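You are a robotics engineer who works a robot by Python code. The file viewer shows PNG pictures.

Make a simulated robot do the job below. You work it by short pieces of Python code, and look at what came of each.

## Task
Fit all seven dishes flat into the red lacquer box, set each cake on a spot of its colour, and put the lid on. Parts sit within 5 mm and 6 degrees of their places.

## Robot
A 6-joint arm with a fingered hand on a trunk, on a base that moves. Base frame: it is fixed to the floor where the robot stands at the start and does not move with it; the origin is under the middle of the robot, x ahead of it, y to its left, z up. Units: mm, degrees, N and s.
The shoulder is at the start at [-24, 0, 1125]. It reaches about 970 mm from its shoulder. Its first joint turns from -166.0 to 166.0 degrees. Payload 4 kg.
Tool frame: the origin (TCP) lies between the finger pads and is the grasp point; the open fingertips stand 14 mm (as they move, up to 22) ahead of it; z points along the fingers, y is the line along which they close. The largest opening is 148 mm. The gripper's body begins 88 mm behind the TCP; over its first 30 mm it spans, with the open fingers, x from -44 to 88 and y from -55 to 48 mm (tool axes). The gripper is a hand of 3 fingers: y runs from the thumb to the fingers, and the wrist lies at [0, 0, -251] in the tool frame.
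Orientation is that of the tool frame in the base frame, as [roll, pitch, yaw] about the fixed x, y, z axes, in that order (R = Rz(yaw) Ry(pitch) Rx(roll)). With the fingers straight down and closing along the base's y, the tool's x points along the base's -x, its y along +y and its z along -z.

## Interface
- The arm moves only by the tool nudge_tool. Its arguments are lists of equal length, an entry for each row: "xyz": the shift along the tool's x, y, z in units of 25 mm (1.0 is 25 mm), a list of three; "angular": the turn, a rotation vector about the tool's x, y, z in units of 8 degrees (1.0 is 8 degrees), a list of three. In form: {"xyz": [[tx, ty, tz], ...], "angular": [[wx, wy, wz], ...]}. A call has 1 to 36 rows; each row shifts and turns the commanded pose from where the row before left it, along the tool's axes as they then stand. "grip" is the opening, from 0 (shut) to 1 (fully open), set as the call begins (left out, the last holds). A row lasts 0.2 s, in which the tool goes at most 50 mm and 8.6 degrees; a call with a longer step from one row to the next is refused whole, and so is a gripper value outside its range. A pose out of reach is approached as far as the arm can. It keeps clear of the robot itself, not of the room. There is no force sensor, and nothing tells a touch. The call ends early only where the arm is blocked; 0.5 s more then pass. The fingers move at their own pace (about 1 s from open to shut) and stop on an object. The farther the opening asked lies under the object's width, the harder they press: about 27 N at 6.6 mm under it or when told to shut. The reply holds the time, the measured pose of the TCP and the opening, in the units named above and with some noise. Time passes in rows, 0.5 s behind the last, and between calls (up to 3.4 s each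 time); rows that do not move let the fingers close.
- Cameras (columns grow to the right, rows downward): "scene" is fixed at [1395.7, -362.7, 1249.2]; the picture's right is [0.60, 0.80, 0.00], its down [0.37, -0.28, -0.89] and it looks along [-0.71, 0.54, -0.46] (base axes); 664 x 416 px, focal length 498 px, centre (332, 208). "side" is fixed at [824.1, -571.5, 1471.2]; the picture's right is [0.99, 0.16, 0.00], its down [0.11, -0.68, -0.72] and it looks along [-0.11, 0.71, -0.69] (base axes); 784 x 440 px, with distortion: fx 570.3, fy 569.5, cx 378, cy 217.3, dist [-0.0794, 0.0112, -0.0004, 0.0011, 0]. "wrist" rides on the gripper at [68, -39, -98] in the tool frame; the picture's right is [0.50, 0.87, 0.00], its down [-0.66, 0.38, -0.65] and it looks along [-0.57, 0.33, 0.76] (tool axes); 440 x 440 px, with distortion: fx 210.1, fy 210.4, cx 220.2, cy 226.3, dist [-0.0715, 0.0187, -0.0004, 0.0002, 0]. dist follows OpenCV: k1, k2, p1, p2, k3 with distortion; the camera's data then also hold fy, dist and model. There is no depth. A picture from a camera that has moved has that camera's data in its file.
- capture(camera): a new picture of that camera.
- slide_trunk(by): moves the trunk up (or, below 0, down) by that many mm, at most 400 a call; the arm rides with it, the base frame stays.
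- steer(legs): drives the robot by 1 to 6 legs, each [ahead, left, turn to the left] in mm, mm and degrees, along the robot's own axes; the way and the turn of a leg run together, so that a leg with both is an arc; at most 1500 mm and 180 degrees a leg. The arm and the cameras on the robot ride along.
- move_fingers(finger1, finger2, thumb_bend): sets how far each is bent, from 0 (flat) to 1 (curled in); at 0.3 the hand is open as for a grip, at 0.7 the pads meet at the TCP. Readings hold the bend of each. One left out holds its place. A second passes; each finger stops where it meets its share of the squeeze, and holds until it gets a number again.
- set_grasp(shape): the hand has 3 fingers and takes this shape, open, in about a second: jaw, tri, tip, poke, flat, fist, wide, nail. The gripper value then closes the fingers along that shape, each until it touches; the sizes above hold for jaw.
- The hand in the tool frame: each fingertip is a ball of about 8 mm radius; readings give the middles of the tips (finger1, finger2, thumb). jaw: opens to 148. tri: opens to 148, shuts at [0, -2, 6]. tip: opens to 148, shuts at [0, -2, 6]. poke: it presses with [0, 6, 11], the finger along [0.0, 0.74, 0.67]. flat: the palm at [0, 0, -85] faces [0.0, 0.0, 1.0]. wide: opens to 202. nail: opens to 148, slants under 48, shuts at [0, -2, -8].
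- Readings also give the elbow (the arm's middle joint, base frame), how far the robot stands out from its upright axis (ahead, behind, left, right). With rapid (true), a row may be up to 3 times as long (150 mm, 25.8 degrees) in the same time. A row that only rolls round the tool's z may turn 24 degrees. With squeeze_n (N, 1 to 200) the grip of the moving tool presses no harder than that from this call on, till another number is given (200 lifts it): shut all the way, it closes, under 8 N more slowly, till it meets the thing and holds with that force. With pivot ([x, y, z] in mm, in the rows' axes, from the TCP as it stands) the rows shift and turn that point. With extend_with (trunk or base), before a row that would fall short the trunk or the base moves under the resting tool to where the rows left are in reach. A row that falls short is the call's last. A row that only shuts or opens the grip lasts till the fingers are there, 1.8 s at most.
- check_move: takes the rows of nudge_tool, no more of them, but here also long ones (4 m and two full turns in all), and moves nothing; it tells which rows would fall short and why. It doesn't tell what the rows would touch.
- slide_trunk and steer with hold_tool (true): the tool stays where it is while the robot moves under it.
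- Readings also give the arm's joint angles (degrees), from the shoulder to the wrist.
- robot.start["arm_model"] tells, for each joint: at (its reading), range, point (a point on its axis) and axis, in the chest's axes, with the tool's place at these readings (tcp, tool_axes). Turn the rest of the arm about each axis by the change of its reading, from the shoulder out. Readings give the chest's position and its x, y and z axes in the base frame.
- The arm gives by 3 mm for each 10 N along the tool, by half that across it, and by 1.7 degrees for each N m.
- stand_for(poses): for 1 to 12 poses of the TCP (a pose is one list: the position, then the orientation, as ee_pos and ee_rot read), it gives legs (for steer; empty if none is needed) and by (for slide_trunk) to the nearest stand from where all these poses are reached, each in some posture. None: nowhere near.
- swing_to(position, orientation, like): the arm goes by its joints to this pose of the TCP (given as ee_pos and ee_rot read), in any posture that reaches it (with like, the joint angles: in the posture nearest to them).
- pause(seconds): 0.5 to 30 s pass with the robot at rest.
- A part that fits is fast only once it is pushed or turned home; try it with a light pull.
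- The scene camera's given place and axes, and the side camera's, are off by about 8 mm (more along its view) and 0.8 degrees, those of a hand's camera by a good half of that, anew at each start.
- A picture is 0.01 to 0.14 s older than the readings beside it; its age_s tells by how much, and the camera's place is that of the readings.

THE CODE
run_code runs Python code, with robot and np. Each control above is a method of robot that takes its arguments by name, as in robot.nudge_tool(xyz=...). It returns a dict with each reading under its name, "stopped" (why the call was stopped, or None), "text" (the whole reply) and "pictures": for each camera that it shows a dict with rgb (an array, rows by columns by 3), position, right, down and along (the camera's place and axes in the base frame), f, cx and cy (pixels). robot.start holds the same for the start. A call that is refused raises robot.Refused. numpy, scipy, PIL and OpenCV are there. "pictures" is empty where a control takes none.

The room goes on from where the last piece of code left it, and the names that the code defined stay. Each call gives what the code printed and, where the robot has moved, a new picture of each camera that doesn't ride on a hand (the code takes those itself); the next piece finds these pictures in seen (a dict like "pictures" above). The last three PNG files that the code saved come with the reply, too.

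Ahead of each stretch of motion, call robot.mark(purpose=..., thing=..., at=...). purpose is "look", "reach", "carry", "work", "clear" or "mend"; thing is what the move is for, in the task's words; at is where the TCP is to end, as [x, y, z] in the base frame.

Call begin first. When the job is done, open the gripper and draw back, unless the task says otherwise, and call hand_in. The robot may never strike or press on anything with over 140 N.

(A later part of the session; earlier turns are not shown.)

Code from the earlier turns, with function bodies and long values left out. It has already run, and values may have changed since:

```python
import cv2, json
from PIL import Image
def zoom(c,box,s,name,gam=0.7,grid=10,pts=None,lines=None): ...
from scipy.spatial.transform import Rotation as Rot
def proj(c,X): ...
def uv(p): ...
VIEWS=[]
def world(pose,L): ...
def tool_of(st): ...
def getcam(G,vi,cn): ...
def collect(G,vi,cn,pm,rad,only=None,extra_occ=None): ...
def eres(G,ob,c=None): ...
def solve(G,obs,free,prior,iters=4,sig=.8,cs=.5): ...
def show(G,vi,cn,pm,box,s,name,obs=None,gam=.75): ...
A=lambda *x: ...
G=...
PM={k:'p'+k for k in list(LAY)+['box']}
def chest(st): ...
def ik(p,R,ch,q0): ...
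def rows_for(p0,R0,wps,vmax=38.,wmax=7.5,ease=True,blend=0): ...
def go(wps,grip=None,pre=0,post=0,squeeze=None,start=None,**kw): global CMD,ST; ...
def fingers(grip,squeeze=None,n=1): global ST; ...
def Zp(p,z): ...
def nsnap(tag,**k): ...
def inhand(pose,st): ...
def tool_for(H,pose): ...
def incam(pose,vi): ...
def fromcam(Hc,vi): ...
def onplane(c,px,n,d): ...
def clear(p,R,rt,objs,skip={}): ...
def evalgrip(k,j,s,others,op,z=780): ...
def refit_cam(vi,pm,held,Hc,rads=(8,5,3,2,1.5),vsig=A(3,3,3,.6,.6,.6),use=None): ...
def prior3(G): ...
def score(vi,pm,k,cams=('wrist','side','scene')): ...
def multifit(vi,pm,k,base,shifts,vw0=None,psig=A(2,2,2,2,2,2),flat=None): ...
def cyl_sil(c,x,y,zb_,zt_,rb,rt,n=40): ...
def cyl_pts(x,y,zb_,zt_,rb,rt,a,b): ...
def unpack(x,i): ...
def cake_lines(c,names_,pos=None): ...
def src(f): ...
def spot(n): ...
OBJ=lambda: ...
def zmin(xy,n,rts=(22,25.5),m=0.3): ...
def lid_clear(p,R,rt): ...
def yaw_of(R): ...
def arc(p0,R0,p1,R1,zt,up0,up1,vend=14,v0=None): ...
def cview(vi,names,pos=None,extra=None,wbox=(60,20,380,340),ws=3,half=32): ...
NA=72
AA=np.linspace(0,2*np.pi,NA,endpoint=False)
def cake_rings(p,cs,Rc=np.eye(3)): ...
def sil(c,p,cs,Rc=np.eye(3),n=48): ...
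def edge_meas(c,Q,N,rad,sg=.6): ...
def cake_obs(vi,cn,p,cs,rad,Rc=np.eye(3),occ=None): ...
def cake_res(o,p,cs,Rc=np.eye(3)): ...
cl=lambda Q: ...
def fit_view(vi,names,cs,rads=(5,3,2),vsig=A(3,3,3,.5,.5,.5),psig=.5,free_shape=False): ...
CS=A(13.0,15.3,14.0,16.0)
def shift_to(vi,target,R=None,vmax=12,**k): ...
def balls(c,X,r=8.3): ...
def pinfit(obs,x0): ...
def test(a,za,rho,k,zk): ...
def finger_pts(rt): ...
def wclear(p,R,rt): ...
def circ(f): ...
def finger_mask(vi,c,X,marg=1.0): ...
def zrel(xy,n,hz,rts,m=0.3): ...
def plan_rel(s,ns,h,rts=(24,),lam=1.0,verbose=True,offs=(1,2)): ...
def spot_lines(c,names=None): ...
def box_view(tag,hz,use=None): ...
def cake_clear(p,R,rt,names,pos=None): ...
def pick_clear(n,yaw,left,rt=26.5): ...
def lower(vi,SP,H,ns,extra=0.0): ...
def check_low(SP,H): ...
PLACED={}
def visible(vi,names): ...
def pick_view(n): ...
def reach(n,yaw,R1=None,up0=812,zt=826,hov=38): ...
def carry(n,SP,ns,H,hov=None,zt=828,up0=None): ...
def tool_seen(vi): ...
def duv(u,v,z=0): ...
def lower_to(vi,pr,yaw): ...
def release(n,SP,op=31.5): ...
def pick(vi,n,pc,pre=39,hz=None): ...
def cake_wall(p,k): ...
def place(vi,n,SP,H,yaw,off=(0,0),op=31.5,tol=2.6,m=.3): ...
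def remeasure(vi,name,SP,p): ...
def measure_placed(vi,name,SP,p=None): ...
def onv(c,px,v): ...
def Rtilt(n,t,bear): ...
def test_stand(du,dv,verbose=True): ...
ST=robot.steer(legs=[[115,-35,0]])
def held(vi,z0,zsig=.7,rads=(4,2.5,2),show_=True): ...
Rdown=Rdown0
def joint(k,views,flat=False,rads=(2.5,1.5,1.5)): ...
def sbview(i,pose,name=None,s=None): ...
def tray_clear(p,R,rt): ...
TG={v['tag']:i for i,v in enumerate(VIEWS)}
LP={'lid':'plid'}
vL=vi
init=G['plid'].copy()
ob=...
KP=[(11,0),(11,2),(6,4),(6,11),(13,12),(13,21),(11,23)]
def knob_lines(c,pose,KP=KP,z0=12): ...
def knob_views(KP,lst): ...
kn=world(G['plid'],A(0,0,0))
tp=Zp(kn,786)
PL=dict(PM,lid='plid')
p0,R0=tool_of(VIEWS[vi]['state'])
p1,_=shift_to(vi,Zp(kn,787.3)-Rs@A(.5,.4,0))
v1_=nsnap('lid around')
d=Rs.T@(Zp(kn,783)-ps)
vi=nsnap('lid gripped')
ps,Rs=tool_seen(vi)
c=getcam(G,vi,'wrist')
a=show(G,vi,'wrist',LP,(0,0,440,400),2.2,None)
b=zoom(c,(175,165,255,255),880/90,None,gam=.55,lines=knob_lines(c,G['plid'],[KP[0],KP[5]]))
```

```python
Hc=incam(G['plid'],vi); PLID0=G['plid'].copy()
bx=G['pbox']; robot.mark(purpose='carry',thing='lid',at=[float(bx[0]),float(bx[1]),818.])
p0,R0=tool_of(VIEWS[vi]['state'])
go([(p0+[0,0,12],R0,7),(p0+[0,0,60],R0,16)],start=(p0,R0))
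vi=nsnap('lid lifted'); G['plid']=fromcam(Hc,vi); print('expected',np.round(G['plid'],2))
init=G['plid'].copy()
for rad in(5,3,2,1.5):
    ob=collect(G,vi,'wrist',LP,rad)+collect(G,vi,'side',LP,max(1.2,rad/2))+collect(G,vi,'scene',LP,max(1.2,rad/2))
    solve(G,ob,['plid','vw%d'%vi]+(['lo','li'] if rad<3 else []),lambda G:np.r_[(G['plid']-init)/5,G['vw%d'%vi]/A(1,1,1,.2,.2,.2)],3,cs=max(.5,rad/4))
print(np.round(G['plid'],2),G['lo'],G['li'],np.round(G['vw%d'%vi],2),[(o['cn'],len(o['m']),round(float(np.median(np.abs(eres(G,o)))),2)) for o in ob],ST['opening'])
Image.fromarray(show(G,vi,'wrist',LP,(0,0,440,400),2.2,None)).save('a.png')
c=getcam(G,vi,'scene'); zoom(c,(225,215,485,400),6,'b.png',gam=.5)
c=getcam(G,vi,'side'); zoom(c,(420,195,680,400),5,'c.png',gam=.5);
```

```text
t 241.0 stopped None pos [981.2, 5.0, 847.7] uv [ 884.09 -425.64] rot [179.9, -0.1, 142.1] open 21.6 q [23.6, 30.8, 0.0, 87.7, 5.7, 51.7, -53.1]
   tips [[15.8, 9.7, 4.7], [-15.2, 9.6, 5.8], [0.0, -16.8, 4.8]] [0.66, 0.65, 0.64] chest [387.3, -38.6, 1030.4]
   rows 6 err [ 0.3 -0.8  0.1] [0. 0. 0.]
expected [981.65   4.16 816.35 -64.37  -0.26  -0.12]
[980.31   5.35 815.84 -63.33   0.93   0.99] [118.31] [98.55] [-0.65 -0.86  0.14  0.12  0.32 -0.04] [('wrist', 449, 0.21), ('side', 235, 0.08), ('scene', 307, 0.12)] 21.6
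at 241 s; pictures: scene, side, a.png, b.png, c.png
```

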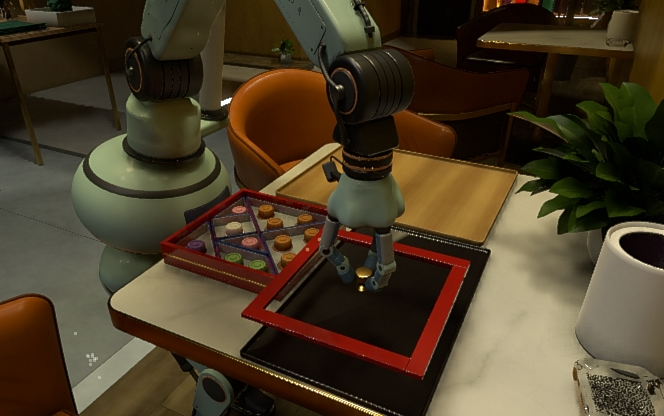

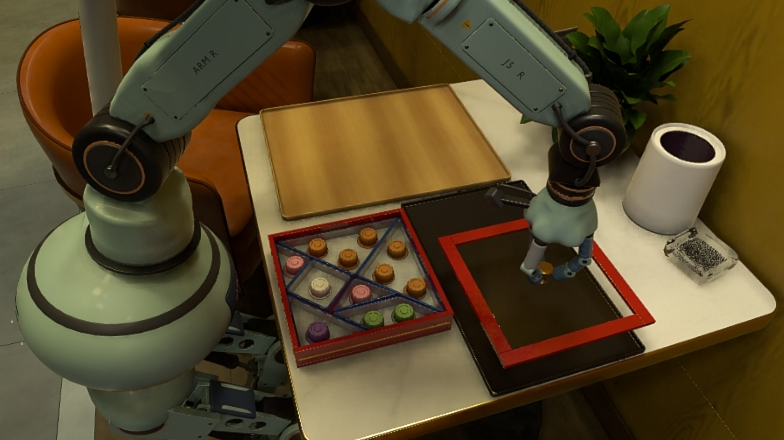

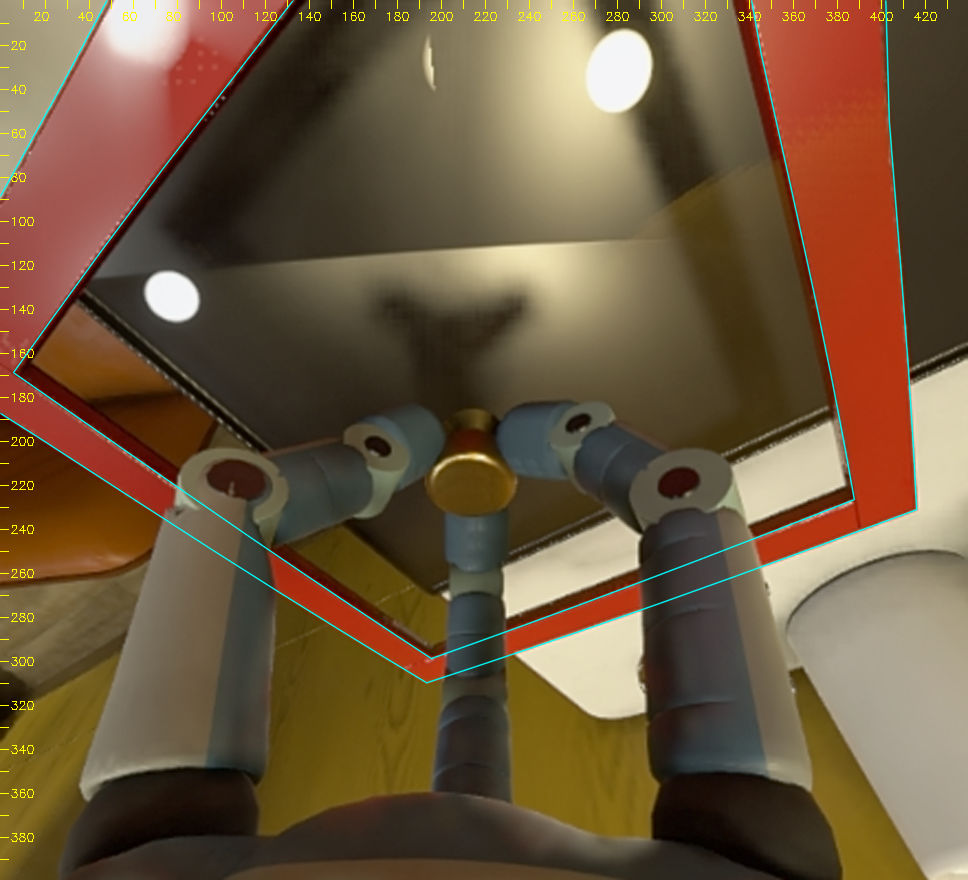

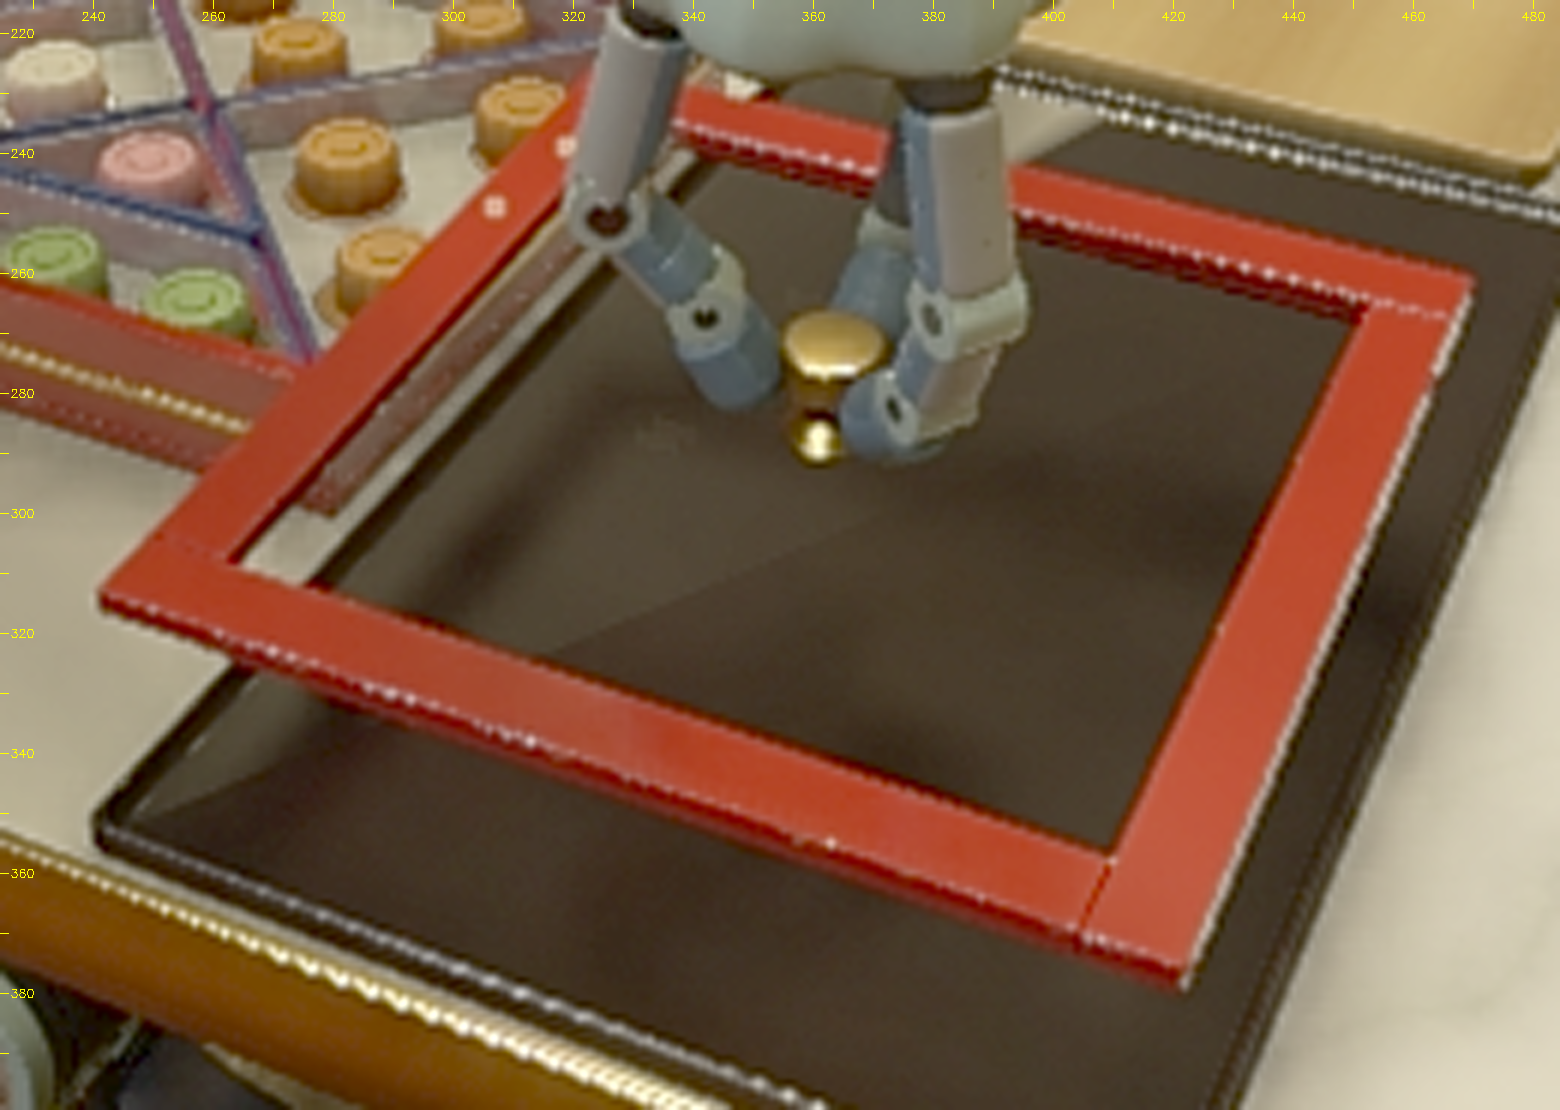

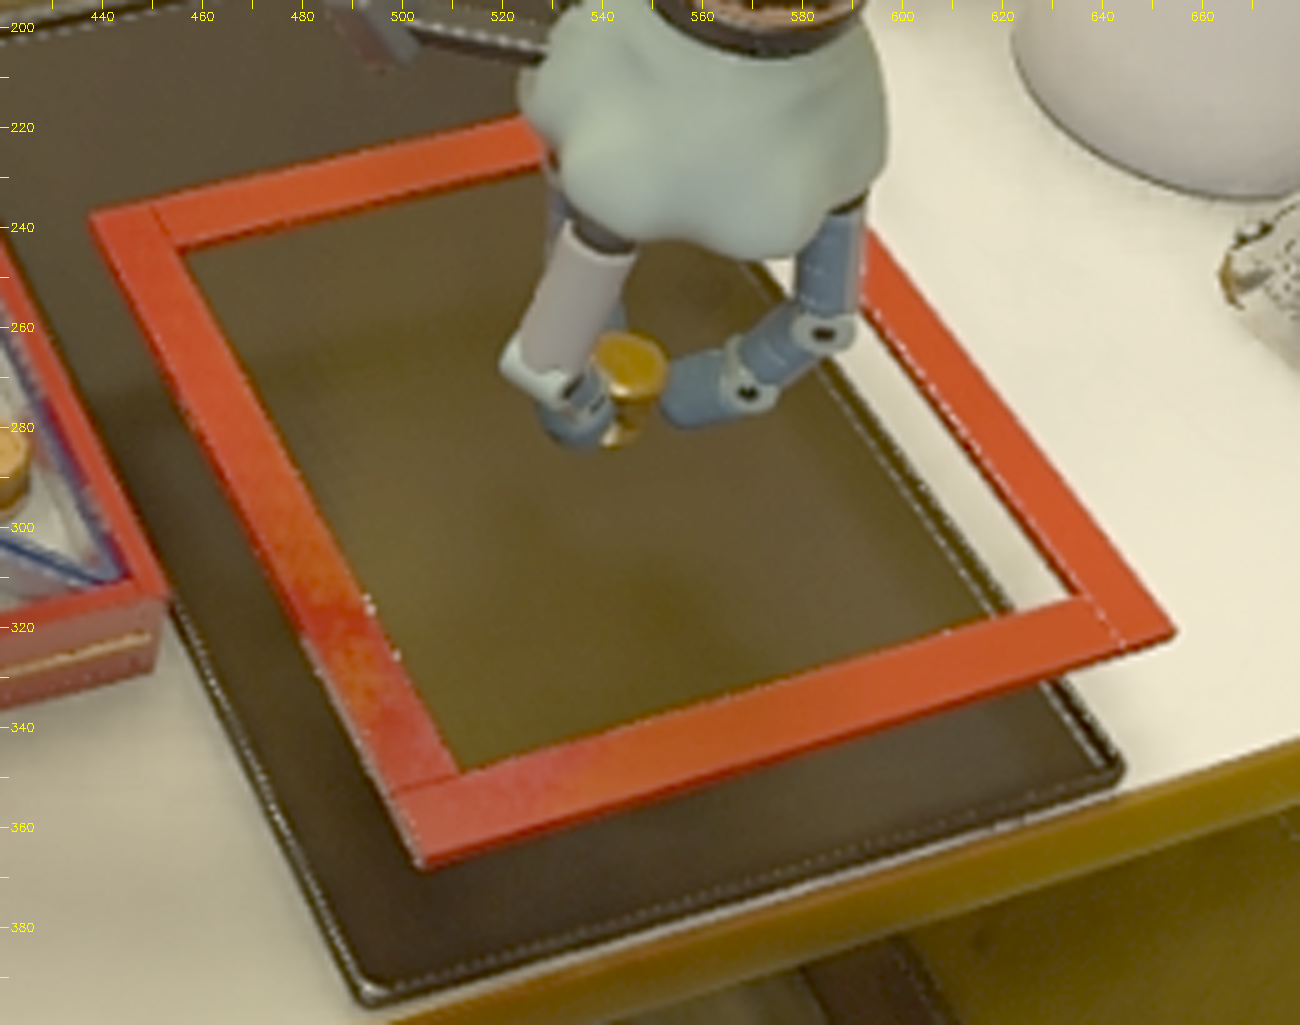

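```python
Hc=incam(G['plid'],vi); ps,Rs=tool_seen(vi); HL=inhand(G['plid'],(ps,Rs))
def lid_target(z,d=(0,0)): return A(*(bx[:2]+duv(*d)[:2]),z,bx[3],0,0)
pt,Rt=tool_for(HL,lid_target(803)); p0,R0=tool_of(VIEWS[vi]['state']); p1,R1=shift_to(vi,pt,Rt)
e=(p1-p0)*[1,1,0]; e/=np.linalg.norm(e)
w=[(Zp(p1-e*18,p0[2]),R1,28),(Zp(p1-e*4,p0[2]-4),R1,14),(p1,R1,9)]
xyz,ang=rows_for(p0,R0,w)[:2]; r=robot.check_move(xyz=xyz,angular=ang)['text']; print(r[:200],ik(p1-[0,0,17],R1,chest(ST),ST['joint angles']))
if 'every row is in reach' in r:
    go(w,start=(p0,R0))
def lid_view(tag,boxcams=True):
    global Hc
    vi=nsnap(tag); key='vw%d'%vi
    for rad in(5,3,2,1.5):
        G['plid']=fromcam(Hc,vi); init=G['plid'].copy()
        ob=collect(G,vi,'wrist',LP,rad); solve(G,ob,['plid'],lambda G:(G['plid']-init)/5,3,cs=max(.5,rad/4)); Hc=incam(G['plid'],vi)
        o2=[o for o in collect(G,vi,'wrist',PM,rad) if o['k'] not in('box',)]
        for o in o2: pass
        solve(G,o2,[key],lambda G:G[key]/A(2,2,2,.3,.3,.3),3,cs=max(.4,rad/5))
    G['plid']=fromcam(Hc,vi); pw=G['plid'].copy()
    print('vw',np.round(G[key],2),[(o['k'],len(o['m']),round(float(np.median(np.abs(eres(G,o)))),2)) for o in ob+o2])
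    rel=lambda p:np.round(np.r_[(Rot.from_euler('z',-26,degrees=True).apply(p[:3]-bx[:3]))[:2],p[2]+12-792.8,p[3]-bx[3],p[4:]],2)
    for rad in(2,1.5,1.2):
        ob=collect(G,vi,'side',LP,rad)+collect(G,vi,'scene',LP,rad); solve(G,ob,['plid'],lambda G:(G['plid']-pw)/5,3,cs=.4)
    pf=G['plid'].copy(); print('du dv top-above-rim yaw tilt: wrist',rel(pw),'fixed',rel(pf),[(len(o['m']),round(float(np.median(np.abs(eres(G,o)))),2)) for o in ob])
    G['plid']=pw
    Image.fromarray(show(G,vi,'wrist',PL,(0,0,440,400),2.4,None)).save('a.png')
    zoom(getcam(G,vi,'scene'),(150,160,360,310),7,'b.png',gam=.55); zoom(getcam(G,vi,'side'),(255,180,475,380),5.5,'c.png',gam=.55)
    return vi,pw,pf
vi,pw,pf=lid_view('lid over box')
```

```text
every row is in reach
fingertips at the last pose, as now bent (base frame): [[693.0, 17.0, 830.0], [717.0, -1.0, 830.0], [689.0, -13.0, 830.0]] (array([ 20.58,   3.81,   0.  , 145.51,   8.54,  19.85, -53.92]), np.float64(6.969549192362377e-13))
t 244.1 stopped None pos [698.0, 0.7, 835.2] uv [ 627.67 -305.35] rot [179.8, 1.0, 141.5] open 21.5 q [21.1, 0.6, 0.0, 145.1, 8.3, 23.6, -54.2]
   tips [[14.2, 8.3, 4.9], [-14.4, 9.7, 5.4], [0.0, -16.8, 4.8]] [0.66, 0.65, 0.64] chest [387.2, -38.7, 1030.4]
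   rows 13 err [-2.55  0.55  0.33] [0.33 0.05 0.19]
vw [ 0.19 -0.97  0.6  -0.39 -0.02 -0.06] [('lid', 453, 0.24), ('LB', 408, 0.21), ('LA', 98, 0.32), ('M', 164, 0.5), ('SA', 67, 0.75), ('SB', 68, 0.31), ('Q', 244, 0.23), ('P', 73, 0.48)]
du dv top-above-rim yaw tilt: wrist [ 0.03  1.13 23.43 -0.17  0.18 -0.42] fixed [ 0.01  0.33 22.81 -0.11  0.35 -0.01] [(253, 0.11), (232, 0.11)]
at 244 s; pictures: scene, side, a.png, b.png, c.png
```

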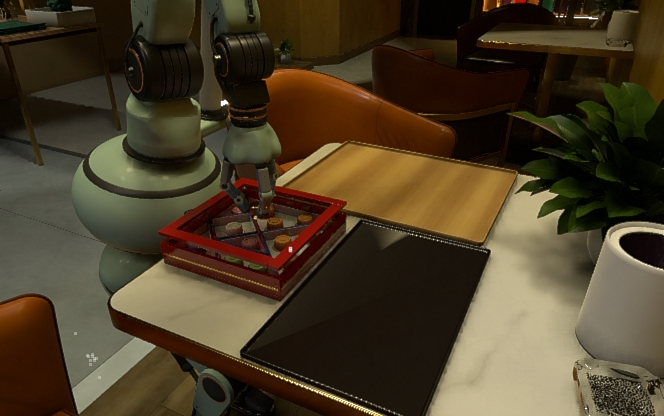

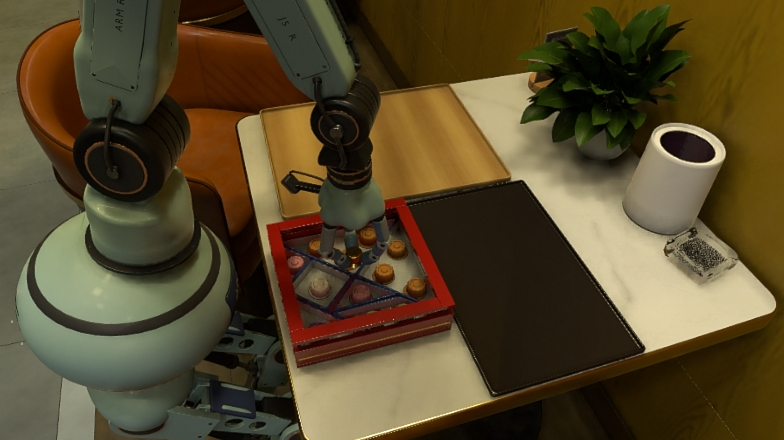

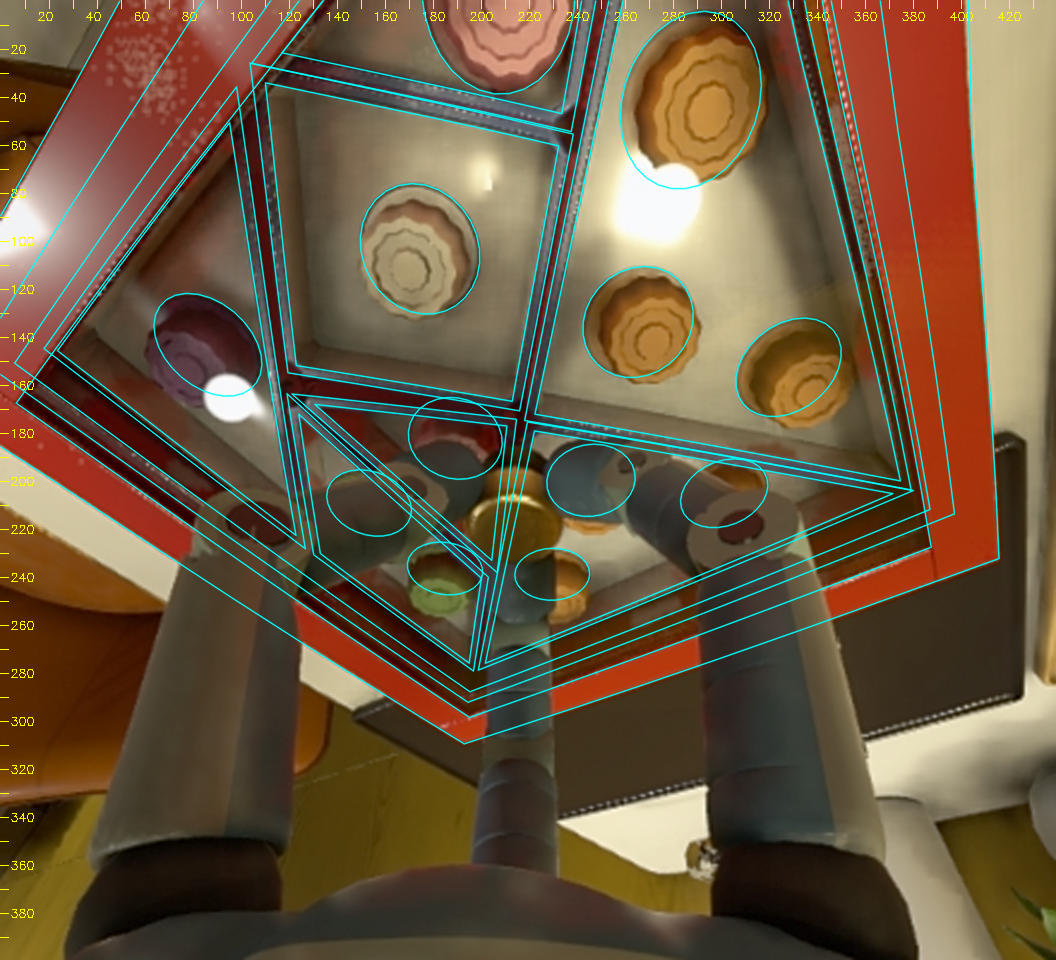

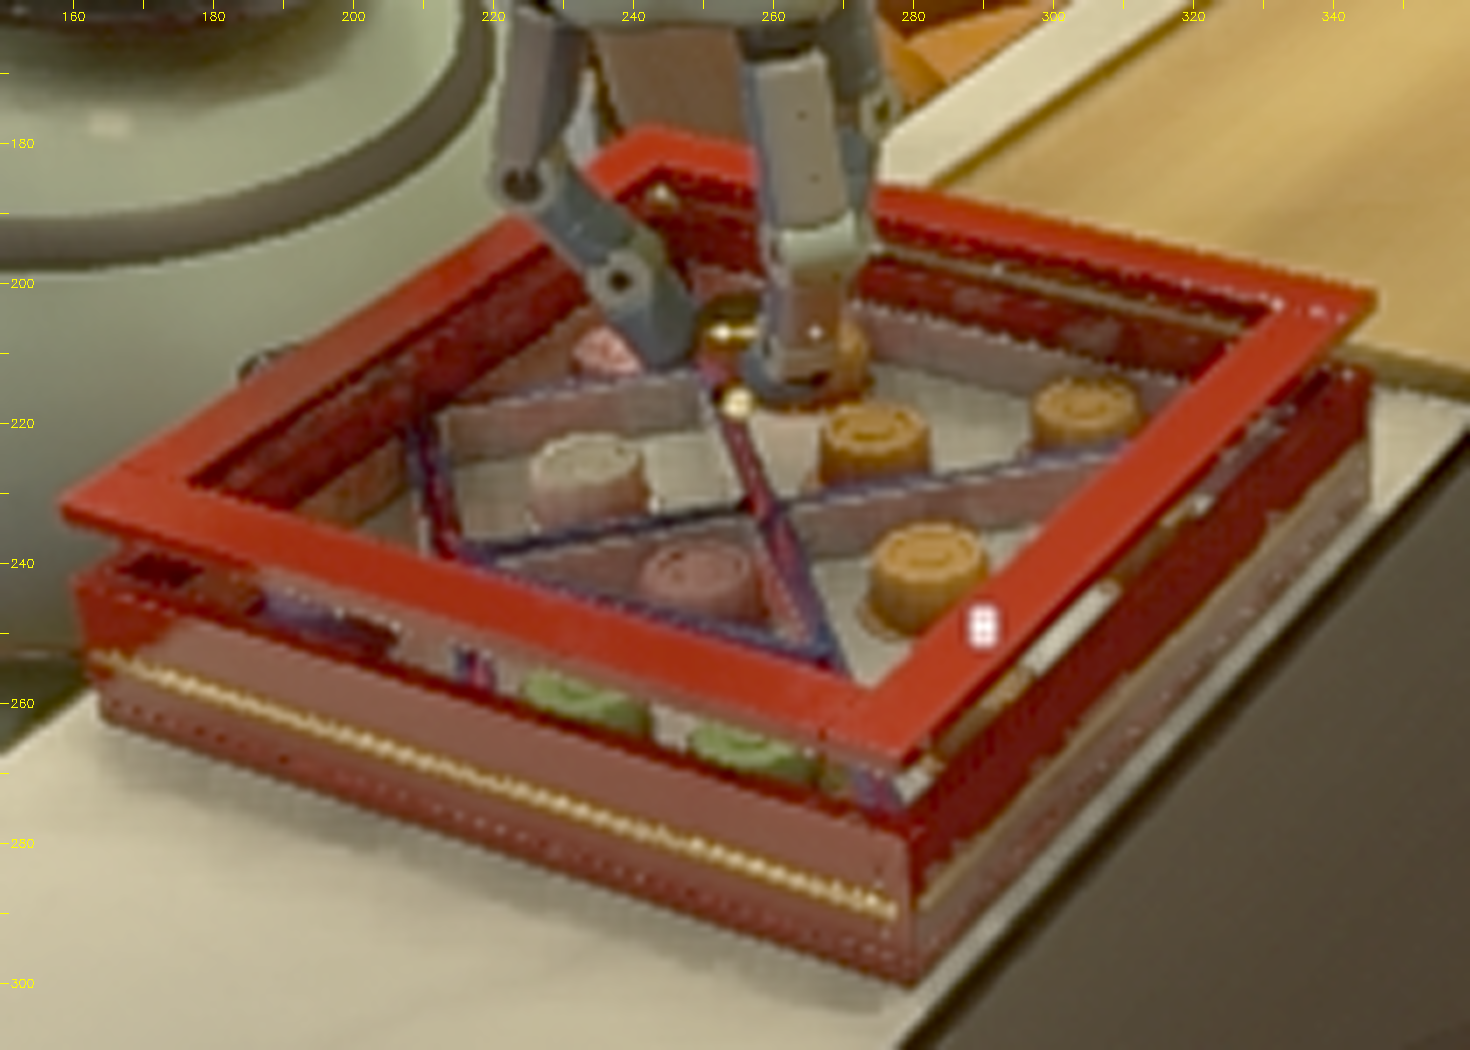

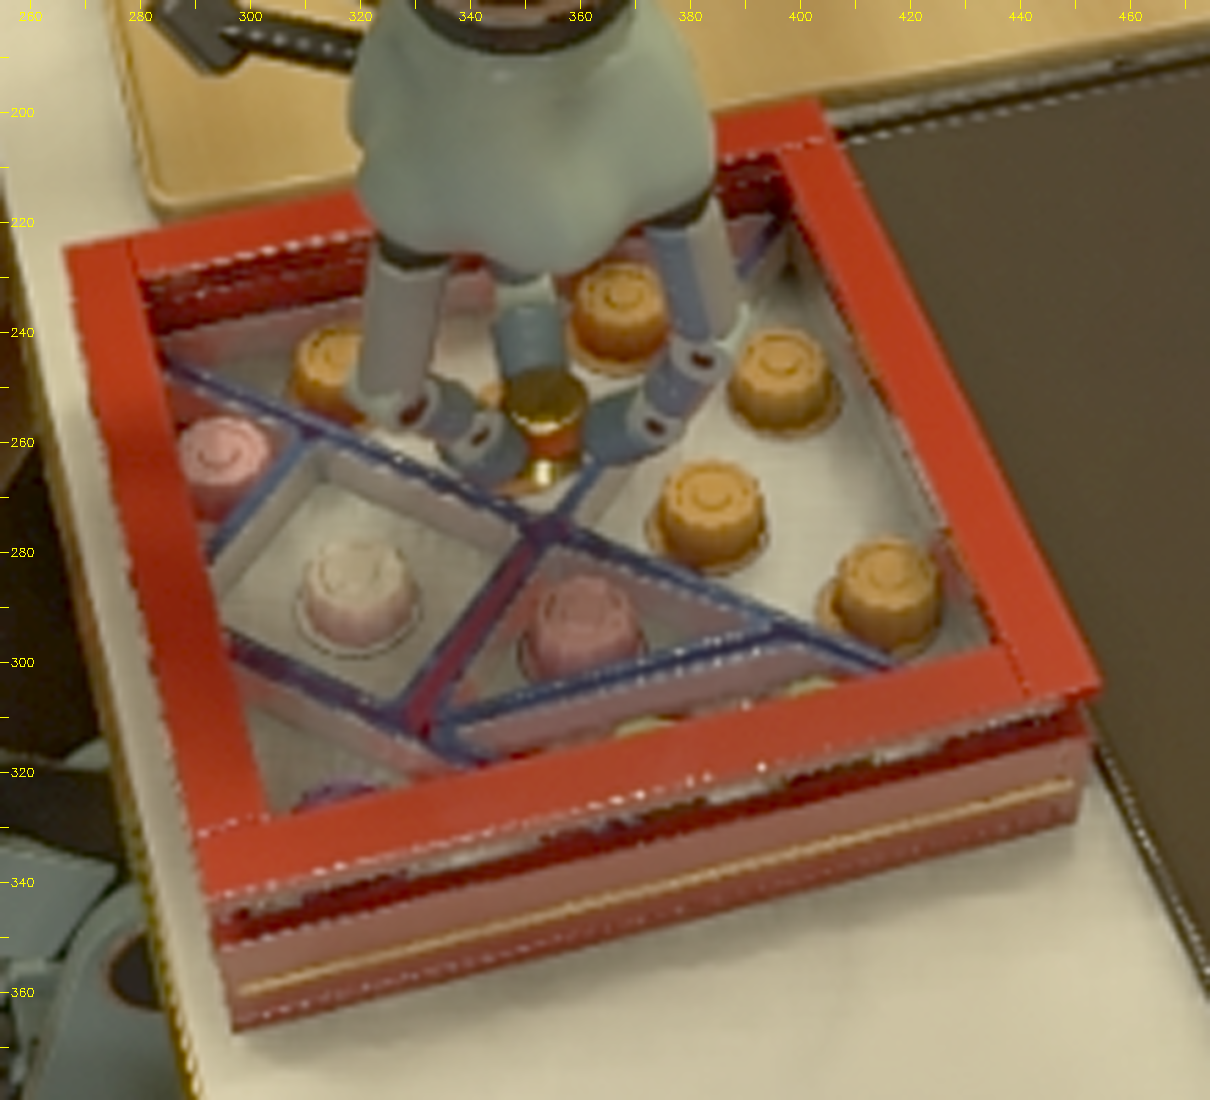

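```python
p0,R0=tool_of(VIEWS[vi]['state'])
go([(p0+duv(0,-.6,-9),R0,5)],start=(p0,R0))
vi,pw,pf=lid_view('lid low')
```

```text
t 245.1 stopped None pos [699.3, 0.2, 826.3] uv [ 628.61 -306.37] rot [179.8, 1.0, 141.5] open 21.4 q [21.1, 2.2, 0.0, 145.4, 9.0, 21.7, -55.0]
   tips [[14.7, 8.7, 5.3], [-14.2, 9.9, 5.9], [0.0, -16.8, 4.8]] [0.66, 0.65, 0.64] chest [387.2, -38.7, 1030.4]
   rows 3 err [1.04 0.04 0.1 ] [0. 0. 0.]
vw [-0.79 -1.19 -0.33 -0.27  0.15 -0.03] [('lid', 443, 0.2), ('LB', 418, 0.31), ('LA', 101, 0.53), ('M', 135, 0.4), ('SA', 68, 0.74), ('SB', 65, 0.24), ('Q', 258, 0.2), ('P', 73, 0.5)]
du dv top-above-rim yaw tilt: wrist [-0.04  0.71 14.45 -0.05  0.48 -0.24] fixed [-0.22 -0.04 13.92 -0.11  0.4   0.23] [(256, 0.09), (230, 0.17)]
at 245 s; pictures: scene, side, a.png, b.png, c.png
```

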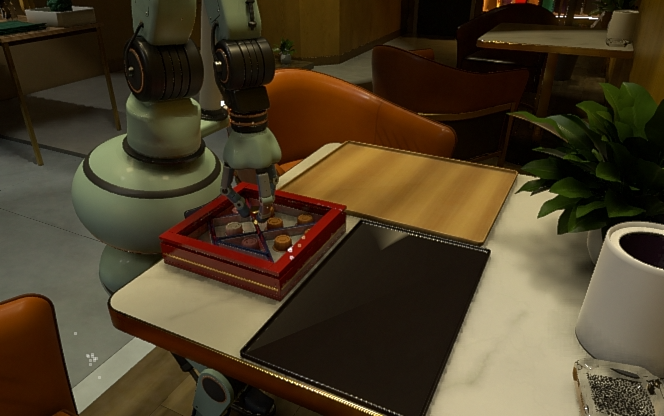

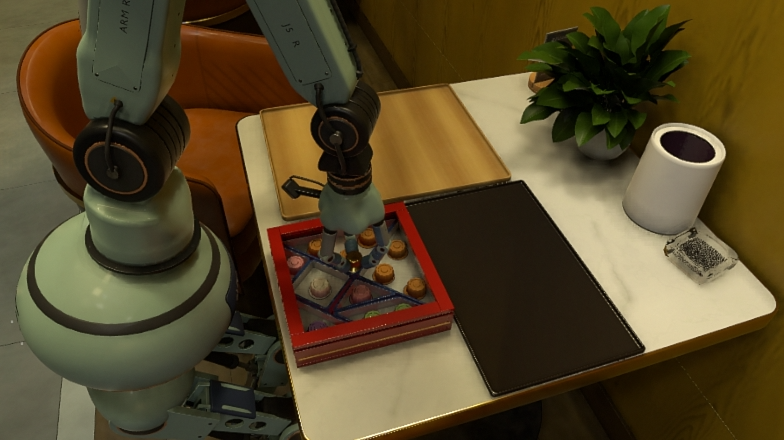

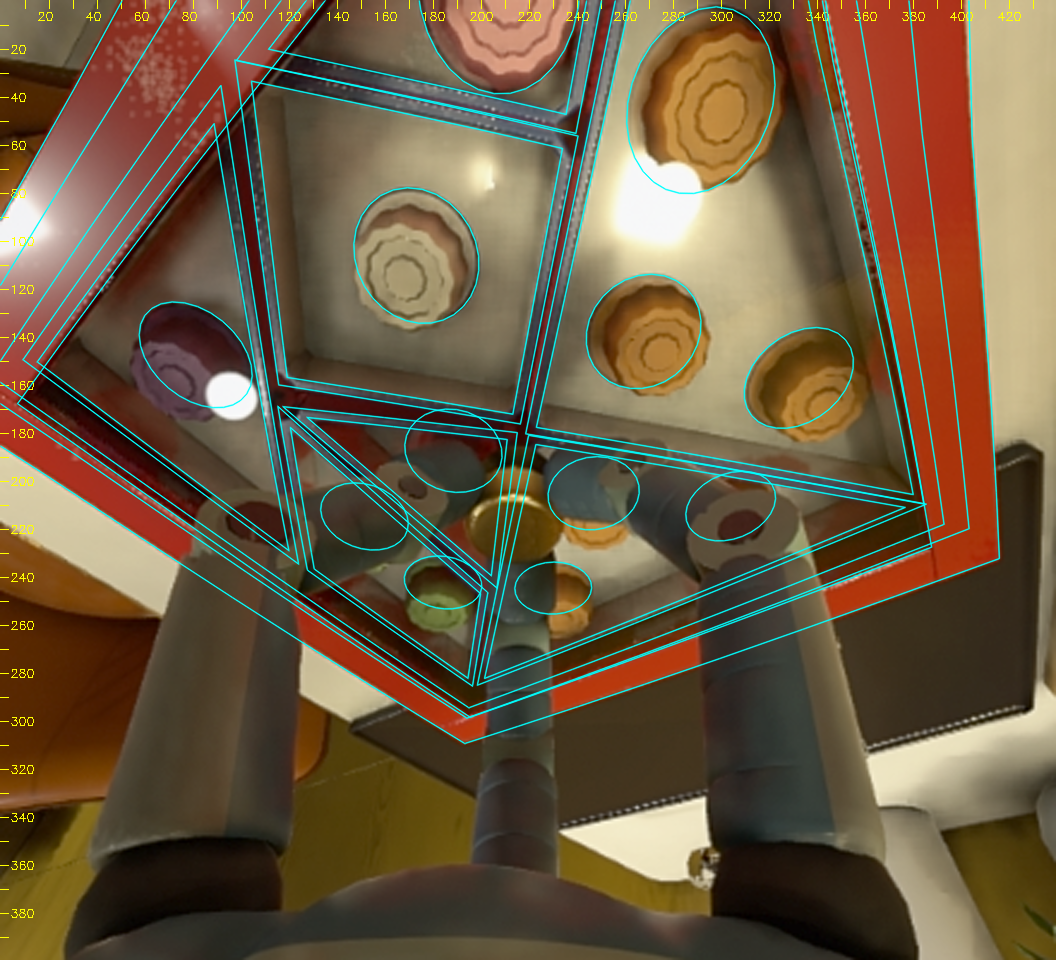

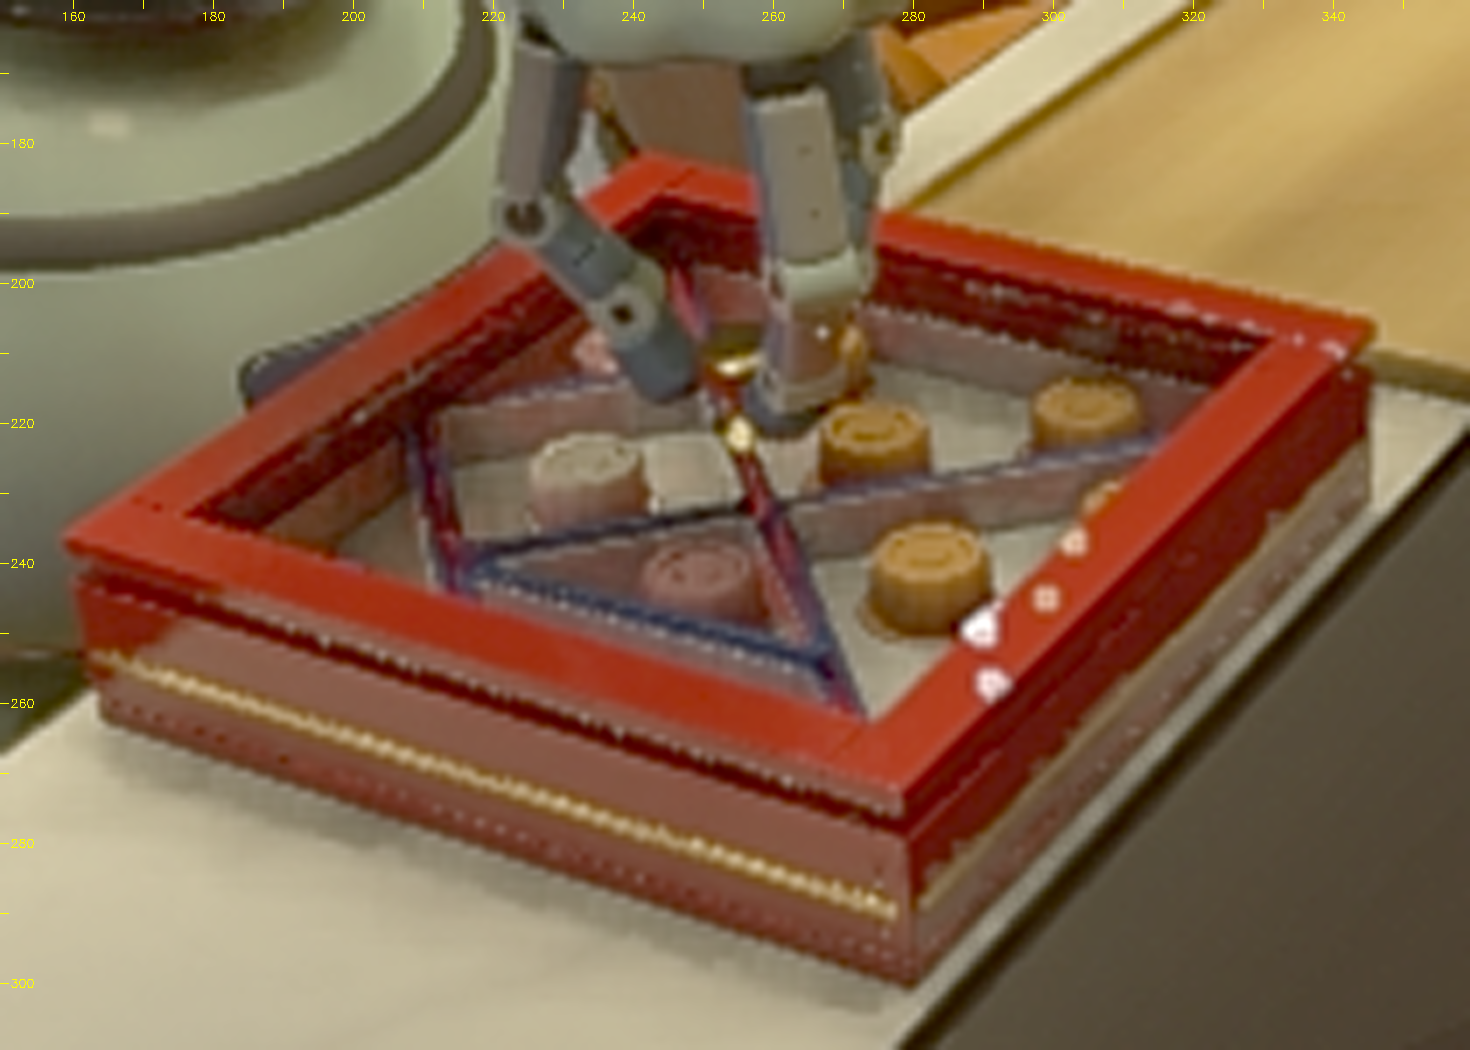

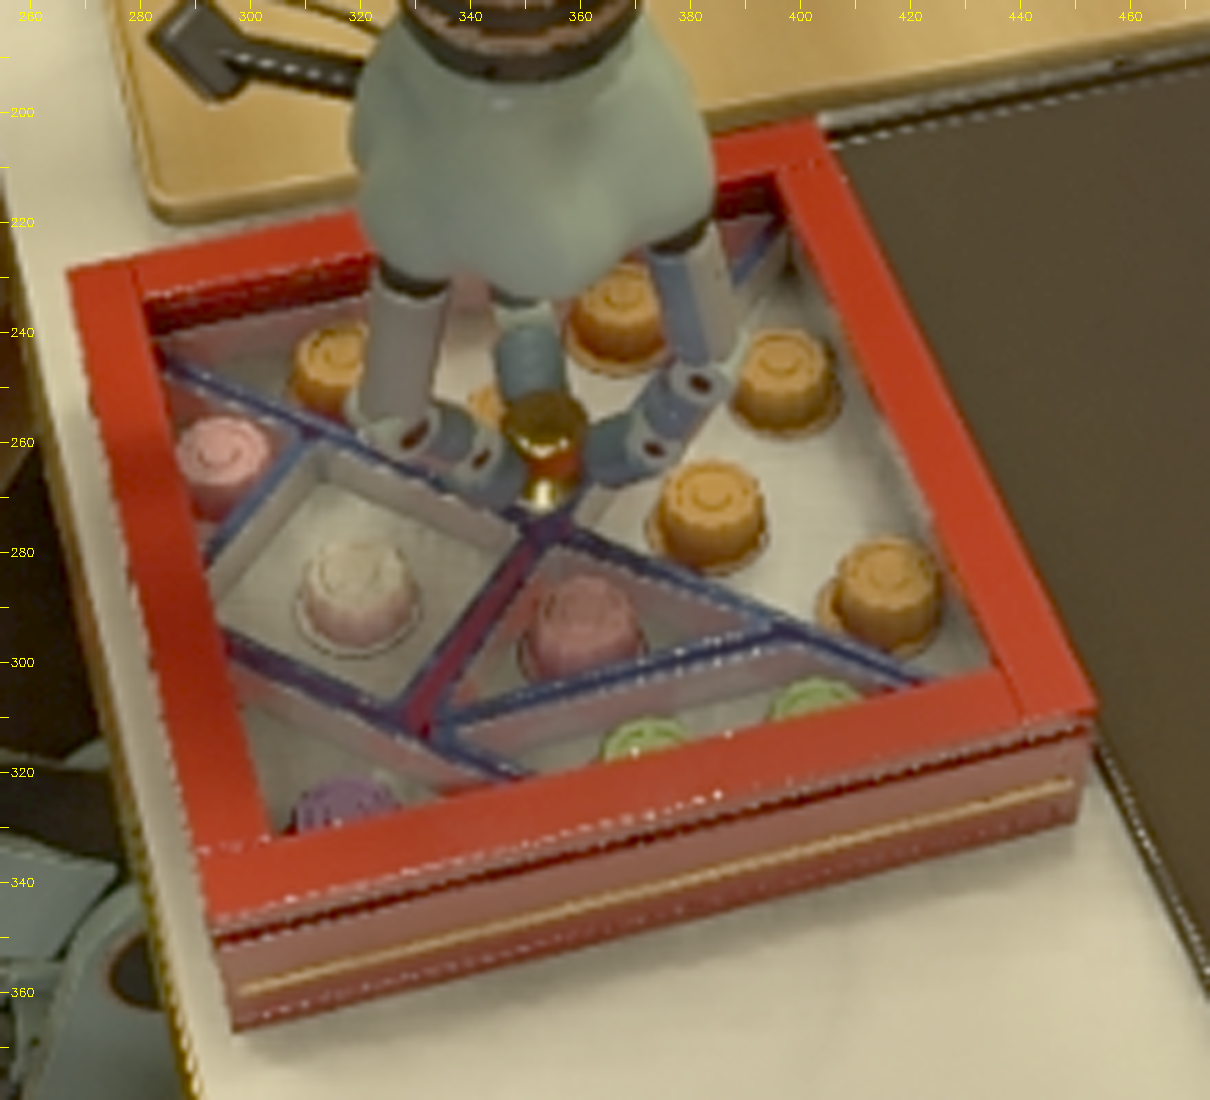

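```python
p0,R0=tool_of(VIEWS[vi]['state'])
go([(p0+duv(0,-.3,-6),R0,3.5),(p0+duv(0,-.3,-12),R0,3)],start=(p0,R0))
vi,pw,pf=lid_view('lid down')
```

```text
t 246.6 stopped None pos [700.3, -1.3, 818.8] uv [ 628.86 -308.16] rot [179.8, 1.1, 141.5] open 21.4 q [21.0, 3.7, 0.0, 145.6, 9.6, 20.0, -55.4]
   tips [[14.7, 8.7, 5.3], [-15.6, 9.7, 4.9], [0.0, -16.8, 4.8]] [0.66, 0.65, 0.64] chest [386.7, -38.6, 1030.5]
   rows 5 err [ 0.87 -1.23  4.5 ] [-0.06 -0.08  0.  ]
vw [ 0.49 -0.02 -1.35 -0.11 -0.06 -0.05] [('lid', 453, 0.2), ('LB', 337, 0.13), ('LA', 76, 0.4), ('M', 136, 0.3), ('SA', 56, 0.54), ('SB', 53, 0.25), ('Q', 267, 0.17), ('P', 72, 0.52)]
du dv top-above-rim yaw tilt: wrist [ 0.23  0.24  7.17 -0.26 -0.18 -0.21] fixed [-0.09 -0.22  7.11 -0.1  -0.08  0.15] [(256, 0.09), (228, 0.19)]
at 247 s; pictures: scene, side, a.png, b.png, c.png
```

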